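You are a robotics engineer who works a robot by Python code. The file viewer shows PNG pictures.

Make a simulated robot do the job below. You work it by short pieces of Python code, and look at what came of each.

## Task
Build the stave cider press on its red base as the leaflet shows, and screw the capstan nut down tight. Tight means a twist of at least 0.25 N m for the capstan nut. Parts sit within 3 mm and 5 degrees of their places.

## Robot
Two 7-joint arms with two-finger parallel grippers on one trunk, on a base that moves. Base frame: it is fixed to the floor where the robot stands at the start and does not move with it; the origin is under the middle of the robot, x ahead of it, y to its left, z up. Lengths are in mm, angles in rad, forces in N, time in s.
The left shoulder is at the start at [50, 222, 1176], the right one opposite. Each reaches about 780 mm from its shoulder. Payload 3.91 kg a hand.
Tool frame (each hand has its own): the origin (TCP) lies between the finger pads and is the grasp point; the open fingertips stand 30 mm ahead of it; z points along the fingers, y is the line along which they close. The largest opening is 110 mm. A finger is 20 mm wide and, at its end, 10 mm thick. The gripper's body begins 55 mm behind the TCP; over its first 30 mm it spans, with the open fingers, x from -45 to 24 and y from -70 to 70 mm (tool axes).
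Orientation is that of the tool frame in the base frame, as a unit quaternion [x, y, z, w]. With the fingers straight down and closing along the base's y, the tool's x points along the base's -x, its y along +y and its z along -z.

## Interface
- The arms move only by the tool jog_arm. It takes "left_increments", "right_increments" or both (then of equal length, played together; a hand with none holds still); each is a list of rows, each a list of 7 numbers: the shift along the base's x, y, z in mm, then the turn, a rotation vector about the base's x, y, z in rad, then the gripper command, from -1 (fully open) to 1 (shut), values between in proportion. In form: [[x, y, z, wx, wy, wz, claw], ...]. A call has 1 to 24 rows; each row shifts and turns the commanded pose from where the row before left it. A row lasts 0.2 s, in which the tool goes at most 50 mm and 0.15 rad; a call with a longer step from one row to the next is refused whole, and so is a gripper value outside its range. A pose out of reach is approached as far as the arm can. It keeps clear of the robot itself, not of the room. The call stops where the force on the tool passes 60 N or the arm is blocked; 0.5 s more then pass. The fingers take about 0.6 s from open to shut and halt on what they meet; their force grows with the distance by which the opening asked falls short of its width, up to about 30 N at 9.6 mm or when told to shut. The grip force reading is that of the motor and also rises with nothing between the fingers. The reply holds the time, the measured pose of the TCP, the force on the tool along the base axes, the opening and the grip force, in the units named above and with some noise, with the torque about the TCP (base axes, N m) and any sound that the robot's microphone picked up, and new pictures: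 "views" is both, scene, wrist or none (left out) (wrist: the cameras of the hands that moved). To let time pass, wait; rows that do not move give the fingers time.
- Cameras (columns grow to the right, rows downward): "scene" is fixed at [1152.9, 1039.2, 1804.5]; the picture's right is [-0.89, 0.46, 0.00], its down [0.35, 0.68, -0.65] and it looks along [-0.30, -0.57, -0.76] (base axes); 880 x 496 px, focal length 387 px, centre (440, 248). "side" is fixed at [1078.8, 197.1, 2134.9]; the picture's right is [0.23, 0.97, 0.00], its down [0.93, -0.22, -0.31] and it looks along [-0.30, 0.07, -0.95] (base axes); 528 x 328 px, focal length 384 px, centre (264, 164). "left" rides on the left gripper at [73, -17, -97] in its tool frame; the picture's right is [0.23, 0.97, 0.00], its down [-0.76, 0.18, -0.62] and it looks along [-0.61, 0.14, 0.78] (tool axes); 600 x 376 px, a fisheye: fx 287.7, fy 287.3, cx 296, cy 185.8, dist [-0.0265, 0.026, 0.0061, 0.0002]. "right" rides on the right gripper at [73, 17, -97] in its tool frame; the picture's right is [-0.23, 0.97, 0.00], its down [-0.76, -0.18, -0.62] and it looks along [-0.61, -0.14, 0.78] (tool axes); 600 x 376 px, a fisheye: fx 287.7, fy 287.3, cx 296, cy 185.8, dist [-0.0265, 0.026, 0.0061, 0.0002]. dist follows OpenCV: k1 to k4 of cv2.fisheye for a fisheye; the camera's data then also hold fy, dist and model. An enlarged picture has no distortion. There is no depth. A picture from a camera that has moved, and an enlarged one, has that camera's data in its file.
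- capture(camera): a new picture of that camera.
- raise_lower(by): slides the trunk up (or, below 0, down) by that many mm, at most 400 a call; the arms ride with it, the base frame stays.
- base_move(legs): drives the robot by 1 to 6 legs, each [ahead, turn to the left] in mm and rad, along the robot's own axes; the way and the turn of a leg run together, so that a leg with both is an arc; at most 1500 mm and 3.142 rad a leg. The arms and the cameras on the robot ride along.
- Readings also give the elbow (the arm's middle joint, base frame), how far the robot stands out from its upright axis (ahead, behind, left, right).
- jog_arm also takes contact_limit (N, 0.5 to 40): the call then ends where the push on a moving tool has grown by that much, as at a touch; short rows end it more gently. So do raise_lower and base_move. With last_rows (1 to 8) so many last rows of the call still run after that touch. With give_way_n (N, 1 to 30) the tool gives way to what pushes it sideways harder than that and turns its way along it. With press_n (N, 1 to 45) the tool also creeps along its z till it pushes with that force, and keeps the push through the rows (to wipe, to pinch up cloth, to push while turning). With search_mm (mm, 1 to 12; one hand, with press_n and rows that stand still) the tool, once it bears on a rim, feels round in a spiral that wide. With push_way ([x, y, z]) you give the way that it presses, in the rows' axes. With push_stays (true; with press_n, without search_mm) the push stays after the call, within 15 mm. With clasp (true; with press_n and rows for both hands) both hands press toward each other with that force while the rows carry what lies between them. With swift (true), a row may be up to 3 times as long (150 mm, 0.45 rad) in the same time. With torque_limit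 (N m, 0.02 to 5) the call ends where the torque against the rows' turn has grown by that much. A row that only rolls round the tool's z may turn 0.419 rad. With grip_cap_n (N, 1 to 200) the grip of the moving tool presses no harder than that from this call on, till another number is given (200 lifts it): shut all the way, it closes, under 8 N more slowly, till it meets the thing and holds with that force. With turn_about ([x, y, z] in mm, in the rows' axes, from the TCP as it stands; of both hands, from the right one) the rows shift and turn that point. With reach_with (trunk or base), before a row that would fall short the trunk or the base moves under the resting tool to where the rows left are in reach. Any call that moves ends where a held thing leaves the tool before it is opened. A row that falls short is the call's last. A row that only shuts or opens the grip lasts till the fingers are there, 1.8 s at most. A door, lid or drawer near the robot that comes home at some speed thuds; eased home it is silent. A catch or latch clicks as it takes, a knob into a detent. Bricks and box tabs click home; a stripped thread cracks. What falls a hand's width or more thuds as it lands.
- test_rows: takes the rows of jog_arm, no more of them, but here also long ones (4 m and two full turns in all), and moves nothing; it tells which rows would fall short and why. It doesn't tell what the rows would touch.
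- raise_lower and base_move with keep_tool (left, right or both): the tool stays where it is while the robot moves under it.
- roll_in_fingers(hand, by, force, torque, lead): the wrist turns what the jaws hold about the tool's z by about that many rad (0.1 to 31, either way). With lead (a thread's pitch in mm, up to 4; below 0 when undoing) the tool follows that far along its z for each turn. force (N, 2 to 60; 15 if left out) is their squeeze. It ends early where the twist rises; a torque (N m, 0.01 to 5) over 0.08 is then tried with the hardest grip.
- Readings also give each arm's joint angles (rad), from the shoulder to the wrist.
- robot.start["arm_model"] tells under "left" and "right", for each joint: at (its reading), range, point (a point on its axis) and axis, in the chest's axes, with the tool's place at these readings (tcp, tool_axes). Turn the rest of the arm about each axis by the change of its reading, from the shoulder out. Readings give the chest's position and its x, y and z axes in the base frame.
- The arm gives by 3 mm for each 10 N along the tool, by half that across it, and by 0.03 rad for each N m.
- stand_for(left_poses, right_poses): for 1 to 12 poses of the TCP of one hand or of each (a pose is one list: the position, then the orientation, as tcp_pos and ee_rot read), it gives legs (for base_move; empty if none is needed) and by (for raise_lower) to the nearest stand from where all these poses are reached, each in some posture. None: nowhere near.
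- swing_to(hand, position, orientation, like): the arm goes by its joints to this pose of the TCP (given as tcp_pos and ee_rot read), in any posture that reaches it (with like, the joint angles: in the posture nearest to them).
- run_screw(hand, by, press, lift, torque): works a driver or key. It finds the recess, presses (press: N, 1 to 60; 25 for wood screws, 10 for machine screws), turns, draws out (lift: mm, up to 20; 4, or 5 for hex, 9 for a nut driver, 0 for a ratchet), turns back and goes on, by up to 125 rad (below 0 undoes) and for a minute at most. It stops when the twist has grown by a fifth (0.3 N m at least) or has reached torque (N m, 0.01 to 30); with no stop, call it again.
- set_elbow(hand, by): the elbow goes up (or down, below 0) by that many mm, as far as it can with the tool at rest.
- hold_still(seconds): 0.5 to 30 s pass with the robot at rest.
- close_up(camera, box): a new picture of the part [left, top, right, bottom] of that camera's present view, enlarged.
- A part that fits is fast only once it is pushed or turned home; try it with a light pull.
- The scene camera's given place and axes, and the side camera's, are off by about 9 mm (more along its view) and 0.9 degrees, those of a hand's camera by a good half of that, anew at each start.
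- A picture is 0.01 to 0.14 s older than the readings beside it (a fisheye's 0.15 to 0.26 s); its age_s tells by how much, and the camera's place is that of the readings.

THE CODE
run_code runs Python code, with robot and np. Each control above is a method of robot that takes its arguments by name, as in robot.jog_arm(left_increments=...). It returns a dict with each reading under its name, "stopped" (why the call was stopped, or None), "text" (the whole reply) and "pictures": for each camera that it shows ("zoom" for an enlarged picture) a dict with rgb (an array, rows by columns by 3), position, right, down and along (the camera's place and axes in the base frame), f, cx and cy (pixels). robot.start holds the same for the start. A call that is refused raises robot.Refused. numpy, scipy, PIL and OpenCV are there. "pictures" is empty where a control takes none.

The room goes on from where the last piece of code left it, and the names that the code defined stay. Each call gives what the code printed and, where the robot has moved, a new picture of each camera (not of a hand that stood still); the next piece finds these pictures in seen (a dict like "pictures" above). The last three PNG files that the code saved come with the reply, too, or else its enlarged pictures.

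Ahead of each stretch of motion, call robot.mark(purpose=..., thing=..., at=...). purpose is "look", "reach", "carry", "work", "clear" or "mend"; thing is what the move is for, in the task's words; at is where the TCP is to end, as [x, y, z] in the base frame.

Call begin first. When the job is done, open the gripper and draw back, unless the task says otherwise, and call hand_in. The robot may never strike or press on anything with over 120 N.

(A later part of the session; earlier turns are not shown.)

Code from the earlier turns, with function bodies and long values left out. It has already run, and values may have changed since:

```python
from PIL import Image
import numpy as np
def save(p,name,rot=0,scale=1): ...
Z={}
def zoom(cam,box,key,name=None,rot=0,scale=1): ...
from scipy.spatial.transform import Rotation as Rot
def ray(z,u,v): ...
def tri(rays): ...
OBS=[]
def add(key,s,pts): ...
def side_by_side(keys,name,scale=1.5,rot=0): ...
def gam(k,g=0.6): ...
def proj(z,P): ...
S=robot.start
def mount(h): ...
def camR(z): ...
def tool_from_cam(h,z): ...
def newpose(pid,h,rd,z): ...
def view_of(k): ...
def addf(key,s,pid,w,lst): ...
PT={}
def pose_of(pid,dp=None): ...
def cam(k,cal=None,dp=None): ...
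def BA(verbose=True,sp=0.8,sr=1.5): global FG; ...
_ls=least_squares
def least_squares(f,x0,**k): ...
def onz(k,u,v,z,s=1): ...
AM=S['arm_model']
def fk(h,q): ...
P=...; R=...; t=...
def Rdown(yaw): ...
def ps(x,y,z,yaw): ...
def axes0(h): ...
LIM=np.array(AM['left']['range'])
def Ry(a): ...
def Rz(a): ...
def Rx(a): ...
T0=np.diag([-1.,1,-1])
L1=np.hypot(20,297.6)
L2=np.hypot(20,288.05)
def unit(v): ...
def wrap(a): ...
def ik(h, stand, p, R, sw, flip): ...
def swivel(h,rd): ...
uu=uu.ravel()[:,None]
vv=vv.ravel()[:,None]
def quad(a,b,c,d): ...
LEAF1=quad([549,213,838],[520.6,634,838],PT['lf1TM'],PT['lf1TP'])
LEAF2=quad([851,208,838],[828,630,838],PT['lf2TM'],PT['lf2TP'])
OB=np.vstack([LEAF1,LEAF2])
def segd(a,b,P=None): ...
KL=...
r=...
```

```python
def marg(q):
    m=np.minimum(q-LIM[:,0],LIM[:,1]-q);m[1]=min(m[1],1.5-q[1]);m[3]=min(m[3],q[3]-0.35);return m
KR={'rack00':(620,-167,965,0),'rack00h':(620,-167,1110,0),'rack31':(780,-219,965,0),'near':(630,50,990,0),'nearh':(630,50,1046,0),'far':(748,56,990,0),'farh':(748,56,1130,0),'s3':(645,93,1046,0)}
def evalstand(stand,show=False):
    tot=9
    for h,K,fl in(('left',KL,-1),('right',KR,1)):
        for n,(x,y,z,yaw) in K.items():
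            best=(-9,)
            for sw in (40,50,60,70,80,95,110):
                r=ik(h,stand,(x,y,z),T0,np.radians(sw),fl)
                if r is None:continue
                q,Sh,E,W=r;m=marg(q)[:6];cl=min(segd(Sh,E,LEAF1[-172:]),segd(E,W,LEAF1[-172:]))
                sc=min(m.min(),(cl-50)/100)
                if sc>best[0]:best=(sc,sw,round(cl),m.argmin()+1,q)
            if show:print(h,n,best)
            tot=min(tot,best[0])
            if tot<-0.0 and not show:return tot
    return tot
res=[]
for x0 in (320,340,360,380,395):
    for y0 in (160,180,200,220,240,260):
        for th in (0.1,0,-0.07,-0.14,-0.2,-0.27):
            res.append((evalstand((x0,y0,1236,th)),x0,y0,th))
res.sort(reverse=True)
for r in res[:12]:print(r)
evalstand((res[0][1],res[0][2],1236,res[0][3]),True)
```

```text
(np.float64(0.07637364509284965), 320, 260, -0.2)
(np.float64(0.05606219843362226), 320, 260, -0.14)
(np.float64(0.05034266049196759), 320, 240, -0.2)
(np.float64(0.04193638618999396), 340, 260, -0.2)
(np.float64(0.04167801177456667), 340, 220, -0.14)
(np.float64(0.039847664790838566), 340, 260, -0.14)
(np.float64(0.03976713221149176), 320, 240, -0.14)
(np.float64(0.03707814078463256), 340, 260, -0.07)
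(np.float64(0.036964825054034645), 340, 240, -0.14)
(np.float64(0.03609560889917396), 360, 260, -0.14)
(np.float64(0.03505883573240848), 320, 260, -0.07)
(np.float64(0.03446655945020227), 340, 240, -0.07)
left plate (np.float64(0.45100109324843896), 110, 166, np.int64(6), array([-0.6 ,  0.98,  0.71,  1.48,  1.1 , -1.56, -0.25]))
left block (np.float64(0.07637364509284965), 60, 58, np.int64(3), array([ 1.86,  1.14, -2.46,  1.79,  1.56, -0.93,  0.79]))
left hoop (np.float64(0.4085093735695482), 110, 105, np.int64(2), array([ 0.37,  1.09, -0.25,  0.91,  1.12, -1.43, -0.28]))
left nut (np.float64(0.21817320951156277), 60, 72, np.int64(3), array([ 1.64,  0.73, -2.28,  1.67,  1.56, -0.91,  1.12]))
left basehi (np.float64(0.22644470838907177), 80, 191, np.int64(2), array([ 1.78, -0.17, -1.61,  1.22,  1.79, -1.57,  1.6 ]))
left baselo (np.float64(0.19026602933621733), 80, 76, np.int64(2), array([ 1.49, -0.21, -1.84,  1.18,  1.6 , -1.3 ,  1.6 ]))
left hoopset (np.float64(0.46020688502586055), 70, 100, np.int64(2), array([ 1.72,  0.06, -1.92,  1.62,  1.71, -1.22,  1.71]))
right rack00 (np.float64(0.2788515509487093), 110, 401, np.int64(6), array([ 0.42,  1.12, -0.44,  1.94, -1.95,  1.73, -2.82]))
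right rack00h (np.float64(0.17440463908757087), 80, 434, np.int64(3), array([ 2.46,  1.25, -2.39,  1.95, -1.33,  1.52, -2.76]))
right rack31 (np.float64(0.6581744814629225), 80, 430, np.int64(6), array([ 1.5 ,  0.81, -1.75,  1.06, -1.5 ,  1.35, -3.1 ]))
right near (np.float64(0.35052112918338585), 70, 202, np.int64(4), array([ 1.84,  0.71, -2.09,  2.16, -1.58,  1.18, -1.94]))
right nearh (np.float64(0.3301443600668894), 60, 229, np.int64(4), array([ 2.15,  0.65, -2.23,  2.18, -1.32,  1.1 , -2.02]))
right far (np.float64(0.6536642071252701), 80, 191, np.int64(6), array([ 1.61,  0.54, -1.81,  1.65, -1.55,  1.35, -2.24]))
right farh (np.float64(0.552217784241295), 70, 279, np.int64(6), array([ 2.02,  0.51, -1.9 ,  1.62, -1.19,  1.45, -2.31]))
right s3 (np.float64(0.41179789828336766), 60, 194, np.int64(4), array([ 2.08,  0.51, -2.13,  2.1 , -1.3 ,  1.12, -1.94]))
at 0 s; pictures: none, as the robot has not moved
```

```python
def bestsw(h,stand,p,R,fl,sws=(25,30,35,40,45,50,55,60,70,80,95,110)):
    best=(-9,0,0,0,None)
    for sw in sws:
        r=ik(h,stand,p,R,np.radians(sw),fl)
        if r is None:continue
        q,Sh,E,W=r;m=marg(q)[:6];cl=min(segd(Sh,E,LEAF1[-172:]),segd(E,W,LEAF1[-172:]))
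        sc=min(m.min(),(cl-50)/100)
        if sc>best[0]:best=(sc,sw,round(cl),m.argmin()+1,q)
    return best
for xy in [(340,260),(370,260),(370,310),(340,330)]:
    print(xy)
    for n,(x,y,z,yaw) in KL.items():
        print('  ',n.ljust(7),' | '.join('%+.2f: %+.2f sw%3d cl%3d j%d'%((th,)+bestsw('left',xy+(1236,th),(x,y,z),T0,-1)[:4]) for th in (-0.5,-0.3,-0.15,0,0.15,0.3,0.5)))
```

```text
(340, 260)
   plate   -0.50: +0.18 sw110 cl152 j1 | -0.30: +0.34 sw110 cl162 j1 | -0.15: +0.45 sw110 cl167 j6 | +0.00: +0.41 sw110 cl170 j2 | +0.15: +0.42 sw110 cl171 j2 | +0.30: +0.49 sw110 cl170 j6 | +0.50: +0.60 sw 70 cl169 j4
   block   -0.50: +0.09 sw 35 cl 81 j3 | -0.30: -0.01 sw 70 cl 49 j2 | -0.15: +0.10 sw 60 cl 60 j3 | +0.00: +0.11 sw 55 cl 61 j3 | +0.15: +0.09 sw 50 cl 59 j3 | +0.30: +0.05 sw 45 cl 55 j3 | +0.50: -0.02 sw 35 cl 48 j3
   hoop    -0.50: +0.43 sw110 cl 93 j1 | -0.30: +0.40 sw110 cl107 j2 | -0.15: +0.42 sw110 cl111 j2 | +0.00: +0.49 sw 60 cl120 j4 | +0.15: +0.20 sw 45 cl 98 j4 | +0.30: -9.00 sw  0 cl  0 j0 | +0.50: -9.00 sw  0 cl  0 j0
   nut     -0.50: +0.18 sw 70 cl 78 j2 | -0.30: +0.23 sw 70 cl 73 j3 | -0.15: +0.26 sw 60 cl 76 j3 | +0.00: +0.20 sw 55 cl 70 j3 | +0.15: +0.13 sw 45 cl 64 j3 | +0.30: +0.03 sw 40 cl 53 j3 | +0.50: -0.13 sw 25 cl 37 j3
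   basehi  -0.50: +0.59 sw 70 cl196 j6 | -0.30: +0.36 sw 80 cl185 j2 | -0.15: +0.16 sw 80 cl190 j2 | +0.00: -0.03 sw 80 cl195 j2 | +0.15: -0.24 sw 80 cl199 j2 | +0.30: -0.46 sw 80 cl206 j2 | +0.50: -9.00 sw  0 cl  0 j0
   baselo  -0.50: +0.51 sw 70 cl101 j2 | -0.30: +0.28 sw 70 cl 92 j2 | -0.15: +0.12 sw 80 cl 75 j2 | +0.00: -0.04 sw110 cl 56 j2 | +0.15: -0.25 sw110 cl 78 j2 | +0.30: -0.49 sw110 cl105 j2 | +0.50: -9.00 sw  0 cl  0 j0
   hoopset -0.50: +0.53 sw 70 cl103 j4 | -0.30: +0.51 sw 70 cl101 j2 | -0.15: +0.42 sw 80 cl 92 j2 | +0.00: +0.27 sw 95 cl 80 j2 | +0.15: +0.10 sw 95 cl 83 j2 | +0.30: -0.08 sw 95 cl 87 j2 | +0.50: -0.30 sw110 cl 89 j2
(370, 260)
   plate   -0.50: +0.15 sw110 cl147 j1 | -0.30: +0.27 sw110 cl159 j1 | -0.15: +0.44 sw110 cl165 j6 | +0.00: +0.44 sw110 cl169 j6 | +0.15: +0.41 sw110 cl171 j2 | +0.30: +0.47 sw110 cl171 j6 | +0.50: +0.70 sw 80 cl172 j2
   block   -0.50: +0.13 sw 25 cl 88 j3 | -0.30: -0.02 sw 70 cl 52 j2 | -0.15: +0.03 sw 60 cl 64 j3 | +0.00: +0.11 sw 60 cl 61 j3 | +0.15: +0.10 sw 55 cl 60 j3 | +0.30: +0.09 sw 45 cl 61 j3 | +0.50: +0.04 sw 40 cl 54 j3
   hoop    -0.50: +0.41 sw110 cl 93 j1 | -0.30: +0.45 sw110 cl110 j2 | -0.15: +0.41 sw110 cl117 j2 | +0.00: +0.49 sw110 cl117 j2 | +0.15: +0.49 sw 60 cl122 j4 | +0.30: +0.14 sw 40 cl 92 j4 | +0.50: -9.00 sw  0 cl  0 j0
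   nut     -0.50: +0.15 sw 70 cl 88 j2 | -0.30: +0.34 sw 70 cl 84 j3 | -0.15: +0.26 sw 70 cl 76 j3 | +0.00: +0.26 sw 60 cl 76 j3 | +0.15: +0.19 sw 50 cl 72 j3 | +0.30: +0.12 sw 45 cl 62 j3 | +0.50: -0.01 sw 35 cl 49 j3
   basehi  -0.50: +0.57 sw 70 cl187 j2 | -0.30: +0.34 sw 80 cl179 j2 | -0.15: +0.16 sw 80 cl185 j2 | +0.00: -0.02 sw 80 cl190 j2 | +0.15: -0.21 sw 80 cl195 j2 | +0.30: -0.39 sw 70 cl209 j2 | +0.50: -0.65 sw 60 cl220 j2
   baselo  -0.50: +0.50 sw 70 cl108 j2 | -0.30: +0.30 sw 80 cl 81 j2 | -0.15: +0.12 sw 80 cl 75 j2 | +0.00: -0.03 sw 95 cl 56 j2 | +0.15: -0.21 sw110 cl 60 j2 | +0.30: -0.40 sw110 cl 81 j2 | +0.50: -0.68 sw110 cl114 j2
   hoopset -0.50: +0.48 sw 70 cl104 j4 | -0.30: +0.52 sw 70 cl102 j2 | -0.15: +0.41 sw 80 cl 93 j2 | +0.00: +0.27 sw 95 cl 79 j2 | +0.15: +0.11 sw 95 cl 80 j2 | +0.30: -0.05 sw110 cl 72 j2 | +0.50: -0.25 sw110 cl 82 j2
(370, 310)
   plate   -0.50: +0.14 sw110 cl160 j1 | -0.30: +0.26 sw110 cl169 j1 | -0.15: +0.41 sw110 cl173 j6 | +0.00: +0.42 sw110 cl175 j6 | +0.15: +0.42 sw110 cl176 j2 | +0.30: +0.44 sw110 cl176 j6 | +0.50: +0.68 sw 80 cl176 j2
   block   -0.50: +0.00 sw 45 cl 85 j3 | -0.30: +0.12 sw 70 cl 63 j2 | -0.15: +0.11 sw 70 cl 61 j2 | +0.00: +0.18 sw 60 cl 68 j3 | +0.15: +0.16 sw 55 cl 66 j3 | +0.30: +0.13 sw 50 cl 63 j3 | +0.50: +0.07 sw 40 cl 57 j3
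   hoop    -0.50: +0.39 sw110 cl124 j1 | -0.30: +0.49 sw110 cl140 j2 | -0.15: +0.43 sw110 cl146 j2 | +0.00: +0.49 sw110 cl147 j2 | +0.15: +0.60 sw 95 cl148 j2 | +0.30: +0.48 sw 70 cl138 j4 | +0.50: -9.00 sw  0 cl  0 j0
   nut     -0.50: +0.34 sw 70 cl102 j2 | -0.30: +0.44 sw 70 cl 95 j3 | -0.15: +0.36 sw 70 cl 86 j3 | +0.00: +0.32 sw 60 cl 82 j3 | +0.15: +0.22 sw 55 cl 72 j3 | +0.30: +0.14 sw 45 cl 64 j3 | +0.50: -0.04 sw 40 cl 46 j2
   basehi  -0.50: +0.43 sw 80 cl171 j2 | -0.30: +0.16 sw 80 cl179 j2 | -0.15: -0.04 sw 80 cl185 j2 | +0.00: -0.24 sw 80 cl191 j2 | +0.15: -0.48 sw 80 cl198 j2 | +0.30: -9.00 sw  0 cl  0 j0 | +0.50: -9.00 sw  0 cl  0 j0
   baselo  -0.50: +0.35 sw 80 cl 85 j2 | -0.30: +0.13 sw 80 cl 75 j2 | -0.15: -0.05 sw 95 cl 56 j2 | +0.00: -0.26 sw110 cl 62 j2 | +0.15: -0.51 sw110 cl 92 j2 | +0.30: -9.00 sw  0 cl  0 j0 | +0.50: -9.00 sw  0 cl  0 j0
   hoopset -0.50: +0.53 sw 70 cl103 j2 | -0.30: +0.42 sw 80 cl 93 j2 | -0.15: +0.27 sw 95 cl 79 j2 | +0.00: +0.10 sw 95 cl 80 j2 | +0.15: -0.07 sw 95 cl 82 j2 | +0.30: -0.24 sw110 cl 78 j2 | +0.50: -0.46 sw110 cl 87 j2
(340, 330)
   plate   -0.50: +0.17 sw110 cl168 j1 | -0.30: +0.32 sw110 cl174 j1 | -0.15: +0.41 sw110 cl176 j6 | +0.00: +0.42 sw110 cl176 j6 | +0.15: +0.43 sw110 cl176 j6 | +0.30: +0.47 sw 70 cl176 j2 | +0.50: +0.78 sw 80 cl176 j6
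   block   -0.50: -0.04 sw 80 cl 46 j2 | -0.30: +0.13 sw 70 cl 63 j2 | -0.15: +0.19 sw 60 cl 70 j3 | +0.00: +0.18 sw 55 cl 69 j3 | +0.15: +0.15 sw 50 cl 65 j3 | +0.30: +0.10 sw 45 cl 60 j3 | +0.50: +0.02 sw 35 cl 52 j3
   hoop    -0.50: +0.47 sw110 cl136 j1 | -0.30: +0.45 sw110 cl148 j2 | -0.15: +0.44 sw110 cl152 j2 | +0.00: +0.54 sw110 cl151 j6 | +0.15: +0.60 sw 70 cl151 j4 | +0.30: +0.30 sw 55 cl130 j4 | +0.50: -9.00 sw  0 cl  0 j0
   nut     -0.50: +0.42 sw 70 cl 96 j2 | -0.30: +0.37 sw 70 cl 87 j3 | -0.15: +0.32 sw 60 cl 84 j3 | +0.00: +0.25 sw 55 cl 75 j3 | +0.15: +0.15 sw 45 cl 65 j3 | +0.30: +0.03 sw 35 cl 54 j3 | +0.50: -0.20 sw 30 cl 30 j2
   basehi  -0.50: +0.38 sw 80 cl178 j2 | -0.30: +0.09 sw 80 cl185 j2 | -0.15: -0.15 sw 80 cl191 j2 | +0.00: -0.48 sw 80 cl201 j2 | +0.15: -9.00 sw  0 cl  0 j0 | +0.30: -9.00 sw  0 cl  0 j0 | +0.50: -9.00 sw  0 cl  0 j0
   baselo  -0.50: +0.31 sw 70 cl 90 j2 | -0.30: +0.07 sw 95 cl 57 j2 | -0.15: -0.17 sw110 cl 67 j2 | +0.00: -9.00 sw  0 cl  0 j0 | +0.15: -9.00 sw  0 cl  0 j0 | +0.30: -9.00 sw  0 cl  0 j0 | +0.50: -9.00 sw  0 cl  0 j0
   hoopset -0.50: +0.51 sw 70 cl101 j2 | -0.30: +0.38 sw 80 cl 91 j2 | -0.15: +0.21 sw 95 cl 80 j2 | +0.00: +0.02 sw 95 cl 83 j2 | +0.15: -0.17 sw 95 cl 87 j2 | +0.30: -0.37 sw110 cl 88 j2 | +0.50: -0.69 sw110 cl102 j2
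at 0 s; pictures: none, as the robot has not moved
```

```python
def table(h,stand,p,R,fl,sws=(30,45,60,75,90,110)):
    for sw in sws:
        r=ik(h,stand,p,R,np.radians(sw),fl)
        if r is None:print('   none');return
        q,Sh,E,W=r;m=marg(q)
        print('   sw',sw,'upper %d fore %d'%(segd(Sh,E),segd(E,W)),'m %.2f j%d'%(m.min(),m.argmin()+1),q,E.round())
for stand in [(355,295,1236,0.35),(355,295,1236,0.5)]:
    print(stand,'R block');table('right',stand,(773,551,897),Rz(1.57)@T0,1)
    print(stand,'L plate');table('left',stand,(666,821,897),Rz(0.5)@T0,-1)
stand=(355,295,1236,0.15)
print(stand,'R nut');table('right',stand,(794,409,872),Rz(1.64)@T0,1)
print(stand,'L hoop');table('left',stand,(802,805,872),T0,-1)
stand=(355,295,1236,-0.45)
print('L base');table('left',stand,(689,53,943),Rz(-0.8)@T0,-1)
for n,(x,y,z,_) in KR.items():
    print('R',n);table('right',stand,(x,y,z),Rz(1.62)@T0,1,(60,80,100))
```

```text
(355, 295, 1236, 0.35) R block
   sw 30 upper 136 fore 68 m -0.05 j2 [ 1.64 -0.45 -2.61  0.79 -0.63  0.96  2.8 ] [ 679.  324. 1238.]
   sw 45 upper 122 fore 69 m 0.03 j2 [ 1.58 -0.37 -2.39  0.79 -0.92  1.03  2.89] [ 693.  310. 1224.]
   sw 60 upper 103 fore 67 m 0.06 j7 [ 1.5  -0.3  -2.17  0.79 -1.18  1.12  2.94] [ 703.  297. 1205.]
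   sw 75 upper 82 fore 62 m 0.03 j7 [ 1.41 -0.26 -1.95  0.79 -1.44  1.22  2.97] [ 707.  287. 1184.]
   sw 90 upper 59 fore 51 m 0.03 j7 [ 1.31 -0.23 -1.74  0.79 -1.68  1.32  2.97] [ 706.  280. 1160.]
   sw 110 upper 27 fore 25 m 0.06 j7 [ 1.18 -0.23 -1.44  0.79 -1.99  1.45  2.94] [ 697.  276. 1129.]
(355, 295, 1236, 0.35) L plate
   sw 30 upper 301 fore 172 m -0.97 j2 [-1.22  2.47  0.29  1.38  2.3  -0.69  0.31] [ 478.  769. 1300.]
   sw 45 upper 312 fore 174 m -0.02 j3 [ 1.83  0.82 -2.59  1.38  2.01 -0.83  0.44] [ 448.  790. 1274.]
   sw 60 upper 319 fore 175 m 0.32 j3 [ 1.66  0.94 -2.25  1.38  1.76 -0.99  0.51] [ 422.  803. 1241.]
   sw 75 upper 319 fore 176 m 0.48 j2 [ 1.4   1.02 -1.82  1.38  1.56 -1.16  0.52] [ 401.  807. 1202.]
   sw 90 upper 312 fore 175 m 0.48 j2 [ 1.09  1.02 -1.35  1.38  1.36 -1.33  0.5 ] [ 387.  803. 1160.]
   sw 110 upper 290 fore 174 m 0.46 j6 [ 0.75  0.92 -0.8   1.38  1.1  -1.54  0.43] [ 380.  783. 1104.]
(355, 295, 1236, 0.5) R block
   sw 30 upper 161 fore 82 m -0.02 j3 [ 1.74 -0.25 -2.59  1.06 -0.7   0.84  2.94] [ 714.  334. 1269.]
   sw 45 upper 144 fore 84 m -0.05 j7 [ 1.66 -0.15 -2.38  1.06 -1.    0.94  3.05] [ 734.  315. 1249.]
   sw 60 upper 123 fore 85 m -0.12 j7 [ 1.56 -0.07 -2.16  1.06 -1.26  1.06  3.12] [ 748.  297. 1223.]
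   sw 75 upper 98 fore 84 m -0.14 j7 [ 1.45 -0.01 -1.94  1.06 -1.5   1.19 -3.14] [ 754.  283. 1192.]
   sw 90 upper 71 fore 77 m -0.14 j7 [ 1.32  0.03 -1.71  1.06 -1.72  1.33  3.14] [ 753.  272. 1160.]
   sw 110 upper 32 fore 45 m -0.09 j7 [ 1.15  0.02 -1.4   1.06 -2.01  1.5   3.09] [ 739.  266. 1117.]
(355, 295, 1236, 0.5) L plate
   sw 30 upper 295 fore 169 m -0.18 j3 [ 1.81  0.46 -2.74  1.2   2.39 -0.77  0.23] [ 465.  752. 1283.]
   sw 45 upper 308 fore 173 m 0.09 j3 [ 1.73  0.59 -2.48  1.2   2.09 -0.89  0.36] [ 440.  772. 1260.]
   sw 60 upper 316 fore 174 m 0.38 j3 [ 1.6   0.69 -2.18  1.2   1.83 -1.03  0.43] [ 418.  784. 1231.]
   sw 75 upper 317 fore 175 m 0.72 j3 [ 1.42  0.75 -1.85  1.2   1.61 -1.18  0.45] [ 401.  789. 1197.]
   sw 90 upper 309 fore 174 m 0.68 j6 [ 1.22  0.77 -1.49  1.2   1.4  -1.33  0.44] [ 389.  786. 1160.]
   sw 110 upper 286 fore 172 m 0.49 j6 [ 0.97  0.71 -1.03  1.2   1.12 -1.52  0.38] [ 383.  769. 1111.]
(355, 295, 1236, 0.15) R nut
   sw 30 upper 160 fore 75 m -0.03 j3 [ 1.73 -0.31 -2.6   1.15 -0.76  0.75  2.66] [ 698.  225. 1263.]
   sw 45 upper 142 fore 75 m 0.17 j3 [ 1.64 -0.2  -2.4   1.15 -1.07  0.86  2.78] [ 713.  198. 1242.]
   sw 60 upper 123 fore 72 m 0.15 j7 [ 1.54 -0.11 -2.19  1.15 -1.32  1.    2.85] [ 721.  175. 1214.]
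   sw 75 upper 106 fore 62 m 0.13 j7 [ 1.41 -0.04 -1.98  1.15 -1.55  1.14  2.87] [ 722.  156. 1182.]
   sw 90 upper 91 fore 44 m 0.15 j7 [ 1.28  0.   -1.76  1.15 -1.77  1.28  2.86] [ 716.  144. 1147.]
   sw 110 upper 83 fore 29 m 0.21 j7 [ 1.09  0.01 -1.46  1.15 -2.05  1.47  2.79] [ 698.  140. 1101.]
(355, 295, 1236, 0.15) L hoop
   sw 30 upper 182 fore 131 m -0.13 j3 [ 1.65  0.65 -2.7   0.91  2.47 -0.86 -0.28] [ 586.  729. 1238.]
   sw 45 upper 187 fore 135 m 0.16 j3 [ 1.57  0.74 -2.41  0.91  2.17 -0.95 -0.18] [ 569.  745. 1221.]
   sw 60 upper 190 fore 137 m 0.48 j3 [ 1.45  0.81 -2.09  0.91  1.9  -1.05 -0.12] [ 553.  756. 1200.]
   sw 75 upper 190 fore 137 m 0.56 j4 [ 1.29  0.85 -1.73  0.91  1.65 -1.16 -0.09] [ 540.  760. 1174.]
   sw 90 upper 186 fore 135 m 0.56 j4 [ 1.12  0.85 -1.37  0.91  1.42 -1.28 -0.1 ] [ 530.  759. 1147.]
   sw 110 upper 169 fore 128 m 0.56 j4 [ 0.92  0.78 -0.91  0.91  1.12 -1.43 -0.14] [ 524.  746. 1112.]
L base
   sw 30 upper 205 fore 138 m 0.08 j2 [ 1.97 -0.32 -2.46  1.4   2.37 -0.77  0.83] [ 688.  264. 1330.]
   sw 45 upper 184 fore 125 m 0.20 j2 [ 1.85 -0.2  -2.29  1.4   2.07 -0.91  0.97] [ 718.  285. 1303.]
   sw 60 upper 158 fore 108 m 0.30 j2 [ 1.71 -0.1  -2.1   1.4   1.83 -1.07  1.05] [ 740.  303. 1268.]
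   sw 75 upper 127 fore 88 m 0.37 j2 [ 1.56 -0.03 -1.91  1.4   1.62 -1.23  1.08] [ 752.  319. 1227.]
   sw 90 upper 92 fore 65 m 0.41 j2 [ 1.4   0.01 -1.71  1.4   1.43 -1.41  1.07] [ 753.  330. 1183.]
   sw 110 upper 40 fore 32 m 0.38 j6 [ 1.18  0.01 -1.44  1.4   1.16 -1.62  1.01] [ 738.  337. 1125.]
R rack00
   sw 60 upper 435 fore 401 m 0.17 j3 [ 1.97  0.9  -2.4   1.75 -1.39  1.04  1.77] [ 373. -210. 1298.]
   sw 80 upper 435 fore 401 m 0.46 j2 [ 1.57  1.04 -1.83  1.75 -1.62  1.31  1.79] [ 347. -222. 1230.]
   sw 100 upper 435 fore 401 m 0.43 j6 [ 1.05  1.02 -1.16  1.75 -1.84  1.58  1.75] [ 335. -213. 1158.]
R rack00h
   sw 60 upper 435 fore 444 m 0.07 j3 [ 2.4   0.86 -2.49  1.77 -1.1   1.28  1.66] [ 342. -188. 1375.]
   sw 80 upper 435 fore 444 m 0.47 j2 [ 2.04  1.03 -1.97  1.77 -1.34  1.53  1.76] [ 335. -215. 1306.]
   sw 100 upper 435 fore 444 m 0.20 j6 [ 1.52  1.05 -1.29  1.77 -1.55  1.81  1.79] [ 345. -222. 1232.]
R rack31
   sw 60 upper 406 fore 412 m 0.34 j4 [ 1.6   0.39 -2.12  0.69 -1.12  1.26  1.29] [ 515. -137. 1234.]
   sw 80 upper 406 fore 413 m 0.34 j4 [ 1.48  0.43 -1.75  0.69 -1.46  1.38  1.32] [ 506. -144. 1209.]
   sw 100 upper 400 fore 409 m 0.34 j4 [ 1.36  0.43 -1.36  0.69 -1.78  1.49  1.32] [ 503. -141. 1181.]
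R near
   sw 60 upper 433 fore 201 m 0.37 j3 [ 1.95  0.48 -2.2   2.08 -1.46  1.03  2.53] [ 480. -149. 1326.]
   sw 80 upper 431 fore 201 m 0.44 j4 [ 1.64  0.61 -1.85  2.08 -1.64  1.34  2.54] [ 465. -177. 1248.]
   sw 100 upper 423 fore 201 m 0.37 j6 [ 1.28  0.63 -1.45  2.08 -1.8   1.64  2.49] [ 451. -176. 1165.]
R nearh
   sw 60 upper 435 fore 229 m 0.42 j4 [ 2.08  0.52 -2.13  2.09 -1.3   1.12  2.46] [ 460. -149. 1358.]
   sw 80 upper 434 fore 229 m 0.42 j4 [ 1.75  0.63 -1.77  2.09 -1.49  1.42  2.52] [ 458. -178. 1278.]
   sw 100 upper 426 fore 229 m 0.28 j6 [ 1.39  0.63 -1.37  2.09 -1.65  1.72  2.52] [ 458. -178. 1194.]
R far
   sw 60 upper 398 fore 190 m 0.45 j3 [ 1.83  0.24 -2.11  1.54 -1.27  1.12  2.23] [ 537. -100. 1301.]
   sw 80 upper 396 fore 190 m 0.65 j6 [ 1.6   0.33 -1.79  1.54 -1.54  1.36  2.27] [ 529. -122. 1240.]
   sw 100 upper 383 fore 190 m 0.40 j6 [ 1.35  0.34 -1.45  1.54 -1.78  1.6   2.25] [ 521. -122. 1175.]
R farh
   sw 60 upper 425 fore 278 m 0.57 j3 [ 2.08  0.28 -1.99  1.52 -1.06  1.36  2.15] [ 508.  -97. 1371.]
   sw 80 upper 415 fore 278 m 0.42 j6 [ 1.84  0.34 -1.66  1.52 -1.32  1.58  2.24] [ 519. -119. 1311.]
   sw 100 upper 396 fore 278 m 0.18 j6 [ 1.59  0.32 -1.32  1.52 -1.56  1.83  2.27] [ 531. -120. 1247.]
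R s3
   sw 60 upper 431 fore 194 m 0.45 j7 [ 2.04  0.38 -2.06  2.03 -1.29  1.12  2.56] [ 494. -123. 1355.]
   sw 80 upper 424 fore 194 m 0.39 j7 [ 1.73  0.47 -1.74  2.03 -1.48  1.42  2.61] [ 496. -151. 1277.]
   sw 100 upper 409 fore 194 m 0.29 j6 [ 1.41  0.47 -1.4   2.03 -1.66  1.72  2.61] [ 496. -151. 1195.]
at 0 s; pictures: none, as the robot has not moved
```

```python
Z['sc0']=S['pictures']['scene'];Z['sd0']=S['pictures']['side']
for n,(u,v) in dict(doorL=(620,240),wall=(660,272),cableg=(646,305),doorR=(520,148),shelf=(467,155),shelfb=(502,140)).items():print(n,onz('sc0',u,v,0))
print('cab corner',onz('sc0',703,216,750),onz('sc0',703,216,650))
print('table leg',onz('sc_leaf',398,685,0,2))
```

```text
doorL [-545.29  127.89    0.  ]
wall [-573.7   418.53    0.  ]
cableg [-334.23  545.42    0.  ]
doorR [-538.81 -946.32    0.  ]
shelf [ -128.07 -1056.25     0.  ]
shelfb [ -472.27 -1100.37     0.  ]
cab corner [-204.48  559.79  750.  ] [-333.99  513.86  650.  ]
table leg [1055.2  -194.37    0.  ]
at 0 s; pictures: none, as the robot has not moved
```

```python
LAST=dict(S)
def brief(r,hs=('left','right')):
    LAST.update({k:v for k,v in r.items() if k!='pictures'})
    print('t',r.get('t'),'stopped',r['stopped'],'| base',r.get('robot x, y, heading'),'chest',r.get('chest position'))
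    for h in hs:
        if h+'_tcp_pos' not in r:continue
        R=Rot.from_quat(r[h+'_ee_rot']).as_matrix();e=Rot.from_matrix(R@T0.T).as_euler('zyx')
        print(' ',h,np.array(r[h+'_tcp_pos']),'yaw %.3f tilt(y,x) %.3f %.3f'%tuple(e),'F',r.get(h+'_contact_force'),'T',r.get(h+'_ft_torque'),'w',r.get(h+'_gripper_width'),'gf',r.get(h+'_finger_force'))
        print('     q',r[h+'_joint angles'],'elbow',r.get(h+'_elbow'),'sw %.0f'%np.degrees(swivel(h,r)))
    known=set(S.keys())
    for k,v in r.items():
        if k not in known:print('  *',k,':',v)
robot.mark(purpose='reach',thing='pressing plate and spacer block of the cider press',at=[606,611,1283])
r=robot.raise_lower(by=55);brief(r)
r=robot.base_move(legs=[[150,1.04],[325,-0.54]]);brief(r);print(r['text'])
```

```text
t 1.3 stopped None | base [-1.0, -3.9, 0.0] chest [-0.5, -0.2, 1230.9]
  left [ 371.8  157.4 1282.6] yaw 0.002 tilt(y,x) 0.002 -0.002 F [-0.2, 0.2, -0.9] T [0.02, 0.02, 0.02] w 109.8 gf 0.1
     q [2.149, 0.689, -1.482, 1.738, 2.115, -1.922, 1.171] elbow [254.7, 399.4, 1362.6] sw 87
  right [ 323.9 -108.5 1282. ] yaw -0.002 tilt(y,x) -0.002 0.002 F [-1.1, 0.0, 0.2] T [0.01, 0.01, 0.04] w 109.9 gf 0.1
     q [1.972, 0.555, -1.175, 1.861, -1.019, 2.011, -1.637] elbow [289.2, -366.1, 1341.8] sw 95
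t 8.0 stopped stopped in leg 2: the robot was blocked (trunk on something outside, right, 0.84 m up); the commanded pose is now the measured one | base [345.9, 281.9, 0.526] chest [343.2, 282.9, 1230.1]
  left [ 588.2  604.9 1283.1] yaw 0.526 tilt(y,x) 0.002 0.001 F [-0.1, 0.4, 0.5] T [0.03, 0.0, -0.02] w 109.8 gf 0.1
     q [2.147, 0.686, -1.48, 1.738, 2.114, -1.922, 1.173] elbow [363.2, 752.2, 1364.5] sw 87
  right [ 678.7  349.5 1281.6] yaw 0.524 tilt(y,x) 0.001 0.002 F [-0.2, 0.3, 0.1] T [0.01, -0.02, 0.05] w 109.9 gf 0.0
     q [1.972, 0.557, -1.173, 1.861, -1.019, 2.012, -1.639] elbow [778.3, 109.7, 1339.0] sw 95
  * the trunk leant on something, up to 38 N : 
  * stops so far : 1
  * stopped in leg 2 : the robot was blocked (trunk on something outside, right, 0.84 m up); the commanded pose is now the measured one
t: 8.0
left_tcp_pos: [588.2, 604.9, 1283.1]
left_ee_rot: [-0.26, 0.966, 0.001, -0.001]
left_contact_force: [-0.1, 0.4, 0.5]
left_ft_torque: [0.03, 0.0, -0.02]
left_gripper_width: 109.8
left_finger_force: 0.1
left_joint angles: [2.147, 0.686, -1.48, 1.738, 2.114, -1.922, 1.173]
left_elbow: [363.2, 752.2, 1364.5]
right_tcp_pos: [678.7, 349.5, 1281.6]
right_ee_rot: [-0.259, 0.966, 0.001, 0.0]
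right_contact_force: [-0.2, 0.3, 0.1]
right_ft_torque: [0.01, -0.02, 0.05]
right_gripper_width: 109.9
right_finger_force: 0.0
right_joint angles: [1.972, 0.557, -1.173, 1.861, -1.019, 2.012, -1.639]
right_elbow: [778.3, 109.7, 1339.0]
the trunk leant on something, up to 38 N
trunk travel left (down, up): [-472.0, 10.0]
robot x, y, heading: [345.9, 281.9, 0.526]
stands out: [418.0, 293.0, 458.0, 431.0]
chest position: [343.2, 282.9, 1230.1]
chest axes: [[0.8654, 0.501, -0.0004], [-0.501, 0.8654, 0.0001], [0.0004, 0.0001, 1.0]]
stops so far: 1
stopped in leg 2: the robot was blocked (trunk on something outside, right, 0.84 m up); the commanded pose is now the measured one
at 8 s; pictures: scene, right, left, side
```

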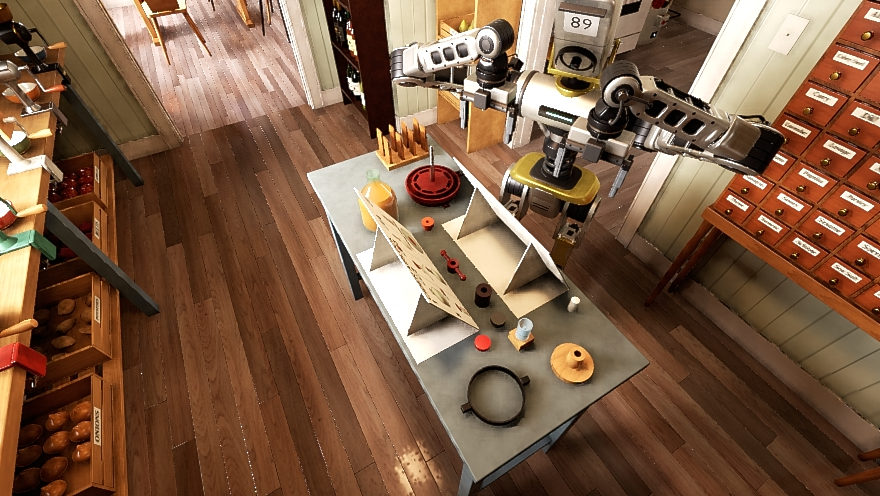

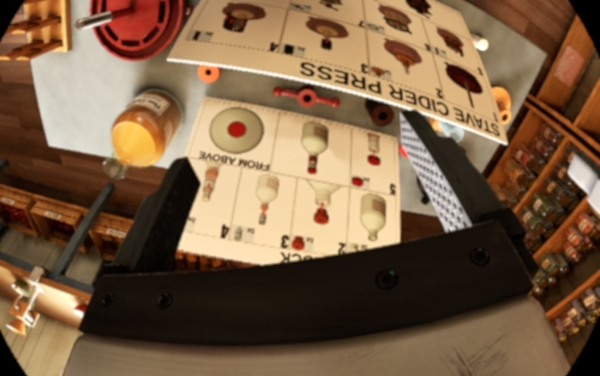

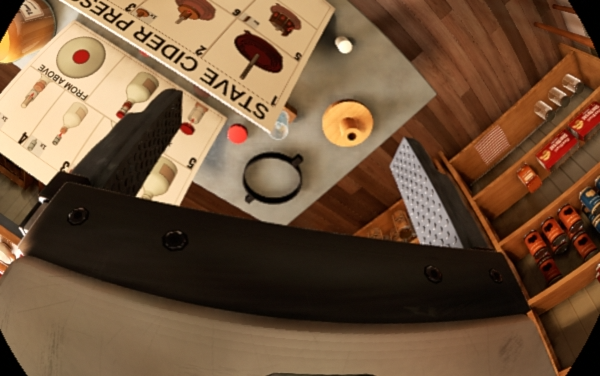

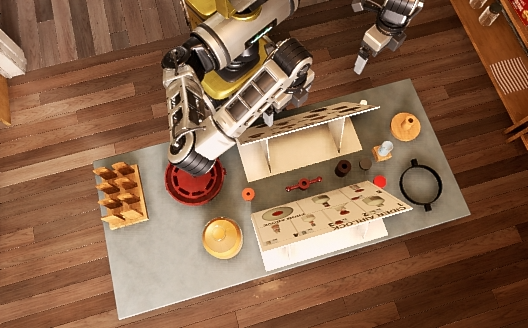

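```python
import cv2
r1=dict(r)
zoom('left',[170,0,330,110],'L1_leaf');zoom('right',[190,0,370,80],'R1_leafa');zoom('right',[350,0,500,130],'R1_leafb')
print(newpose('L1','left',r1,Z['L1_leaf']),newpose('R1','right',r1,Z['R1_leafa']))
def rectify(k,o,ex,ey,W,H,s):
    uu,vv=np.meshgrid((np.arange(int(W*s))+.5)/s,(np.arange(int(H*s))+.5)/s)
    P=np.array(o,float)+uu[...,None]*np.array(ex,float)+vv[...,None]*np.array(ey,float)
    m=(proj(cam(k),P)-0.5).astype(np.float32)
    return cv2.remap(np.ascontiguousarray(Z[k]['rgb']).astype(np.uint8),m[...,0],m[...,1],cv2.INTER_CUBIC)
ex=unit(PT['lf1TM']-PT['lf1TP']);ey=unit(PT['tabLf1NP']-PT['lf1TP'])
for k,n in zip(['L1_leaf','R1_leafa','R1_leafb'],'abc'):Image.fromarray(rectify(k,PT['lf1TP'],ex,ey,424,305,3)).save(n+'.png')
```

```text
(array([ 2.  , -0.44,  1.15]), array([2.31, 2.29, 0.29])) (array([-0.36, -0.48, -1.03]), array([ 0.72, -0.89, -0.88]))
at 8 s; pictures: a.png, b.png, c.png
```

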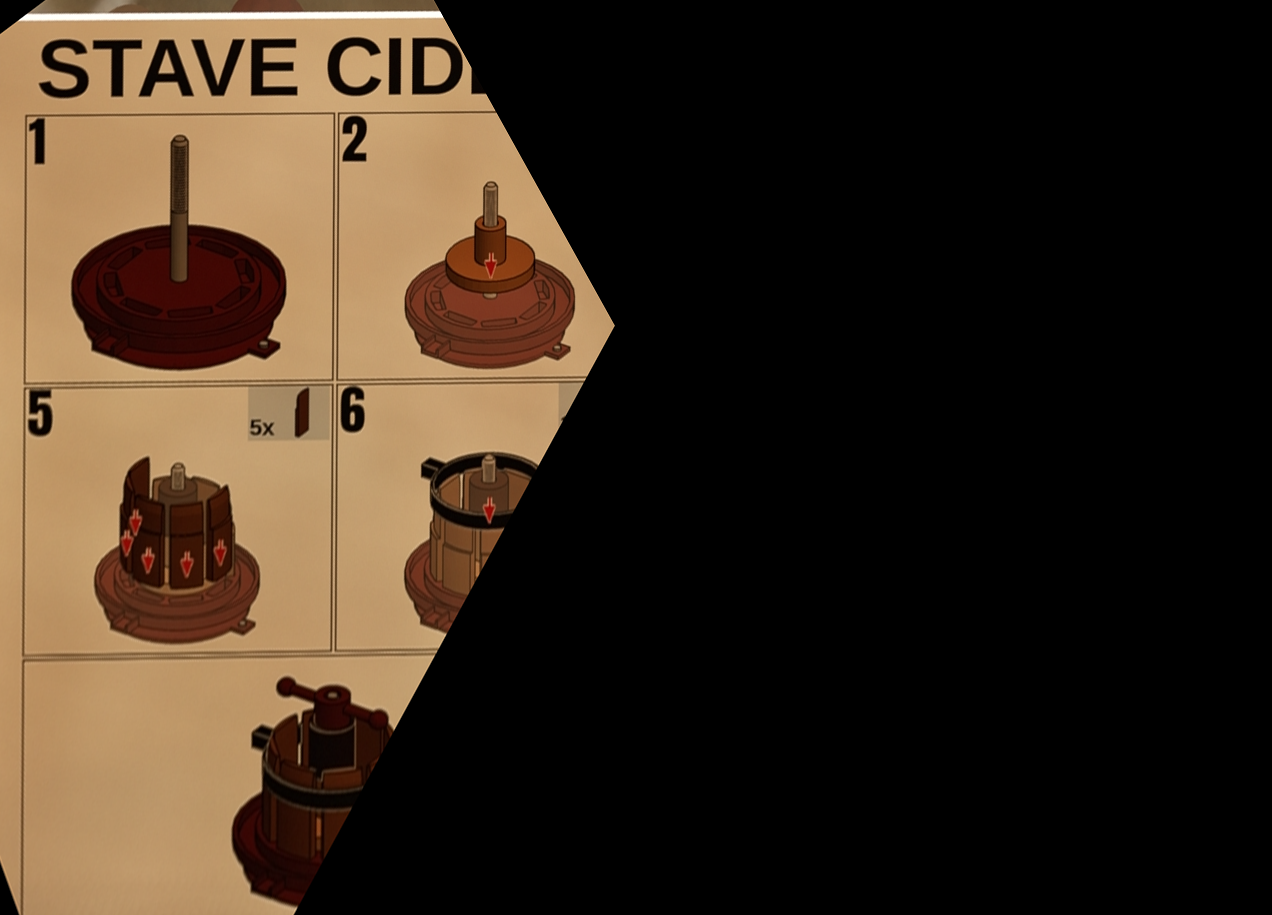

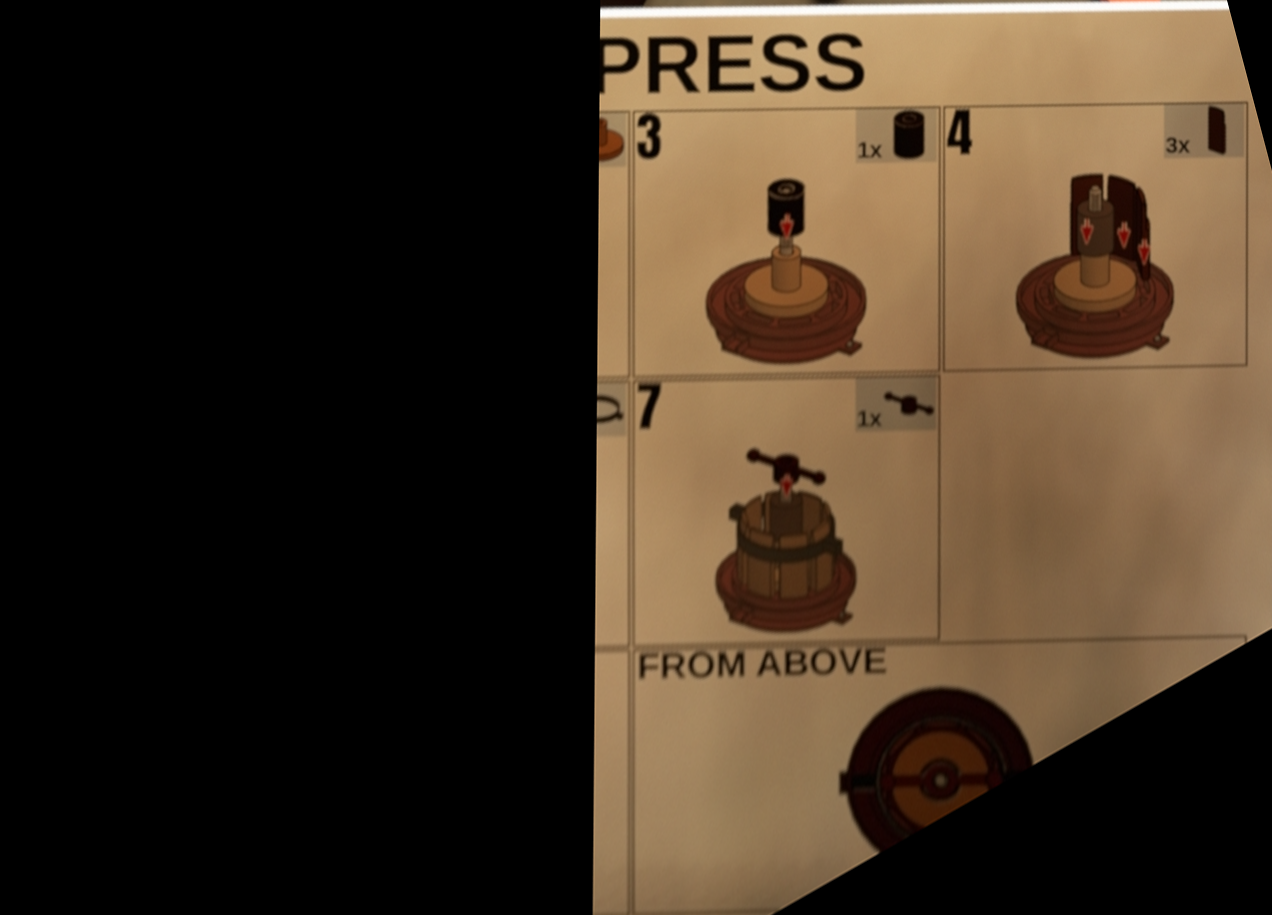

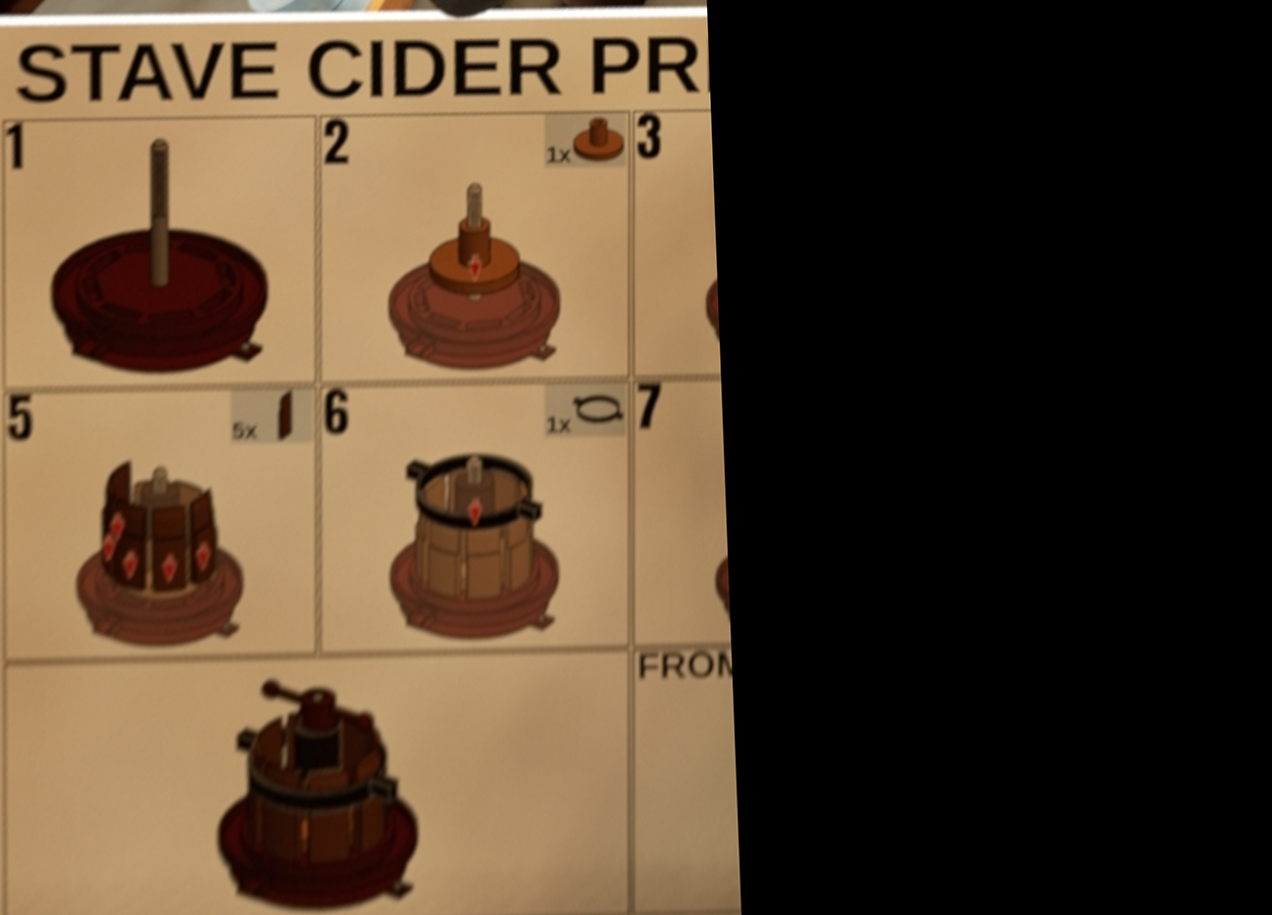

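```python
def shiftcheck(camn,box,old):
    z=robot.close_up(camera=camn,box=box)['pictures']['zoom']
    a=cv2.cvtColor(Z[old]['rgb'].astype(np.uint8),cv2.COLOR_RGB2GRAY);b=cv2.cvtColor(z['rgb'].astype(np.uint8),cv2.COLOR_RGB2GRAY)
    o=[o for o in OBS if o[0]==old];p0=np.array([x[2:] for x in o],np.float32)
    p1,st,_=cv2.calcOpticalFlowPyrLK(a,b,p0,None,winSize=(25,25))
    print(old,{x[1]:round(float(np.linalg.norm(d)),1) for x,d in zip(o,p1-p0)})
shiftcheck('scene',[340,145,590,370],'sc_leaf');shiftcheck('scene',[365,112,445,175],'sc_rack');shiftcheck('scene',[445,325,615,435],'sc_hoop');shiftcheck('scene',[425,235,605,345],'sc_mid')
from PIL import ImageDraw
def overlay(k,names=None,pts=None,scale=1.5,g=1.0):
    im=Image.fromarray((255*(Z[k]['rgb']/255.)**g).astype(np.uint8));im=im.resize((int(im.width*scale),int(im.height*scale)),Image.LANCZOS);d=ImageDraw.Draw(im);c=cam(k)
    P=[PT[n] for n in (PT if names is None else names)]+([] if pts is None else list(pts))
    for x in P:
        if (np.array(x)-c['position'])@c['along']<=0:continue
        u,v=proj(c,x)*scale;d.ellipse([u-2,v-2,u+1,v+1],fill=(0,255,0))
    return im
def tile(ims,name):
    W=sum(i.width for i in ims);H=max(i.height for i in ims);o=Image.new('RGB',(W,H));x=0
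    for i in ims:o.paste(i,(x,0));x+=i.width
    o.save(name)
zoom('left',[280,30,400,150],'L1_plate');zoom('left',[215,112,315,212],'L1_hoop')
zoom('right',[70,0,170,80],'R1_base');zoom('right',[265,50,400,150],'R1_nut')
tile([overlay('L1_plate',g=.7),overlay('L1_hoop',g=.6)],'a.png');tile([overlay('R1_base',g=.7),overlay('R1_nut',g=.6)],'b.png')
```

```text
sc_leaf {'lf1TM': 0.0, 'lf1TP': 0.1, 'tabLf1P': 0.0, 'tabLf1M': 0.0, 'lf2TM': 0.1, 'lf2TP': 0.0, 'tabLf2FP': 0.0, 'tabLf2FM': 0.0, 'tabLf2NP': 0.0, 'bung': 0.0, 'jug': 0.0, 'tabLf1NP': 0.1, 'airlock': 0.0, 'redcap': 0.2, 'disc': 0.0}
sc_rack {'screwtop': 0.0, 'tabNR': 0.1, 't00p': 0.0, 't00m': 0.0, 't01p': 0.0, 't01m': 0.0, 't10p': 0.0, 't10m': 0.0, 't11p': 0.1, 't11m': 0.0, 't20p': 0.0, 't20m': 0.0, 't21p': 0.0, 't21m': 0.0, 't30p': 0.0, 't30m': 0.0, 't31p': 0.0, 't31m': 0.0, 'rackFP': 0.1, 'rackFM': 0.0, 'rackFPb': 0.0, 'h30p': 0.0, 'h30m': 0.0, 'h20p': 0.0, 'h20m': 0.0, 'h10p': 0.0, 'h10m': 0.0, 'h00p': 0.0, 'h00m': 0.0, 'h31p': 0.0, 'h31m': 0.0, 'h00po': 0.0, 'h10po': 0.0, 'h20po': 0.0, 'h30po': 0.0}
sc_hoop {'plate': 0.0, 'lugN1': 0.0, 'lugN2': 0.0, 'lugF1': 0.0, 'lugF2': 0.0}
sc_mid {'nut': 0.0, 'block': 0.0, 'ballM': 0.0, 'ballP': 0.0, 'white': 0.9}
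at 8 s; pictures: a.png, b.png
```

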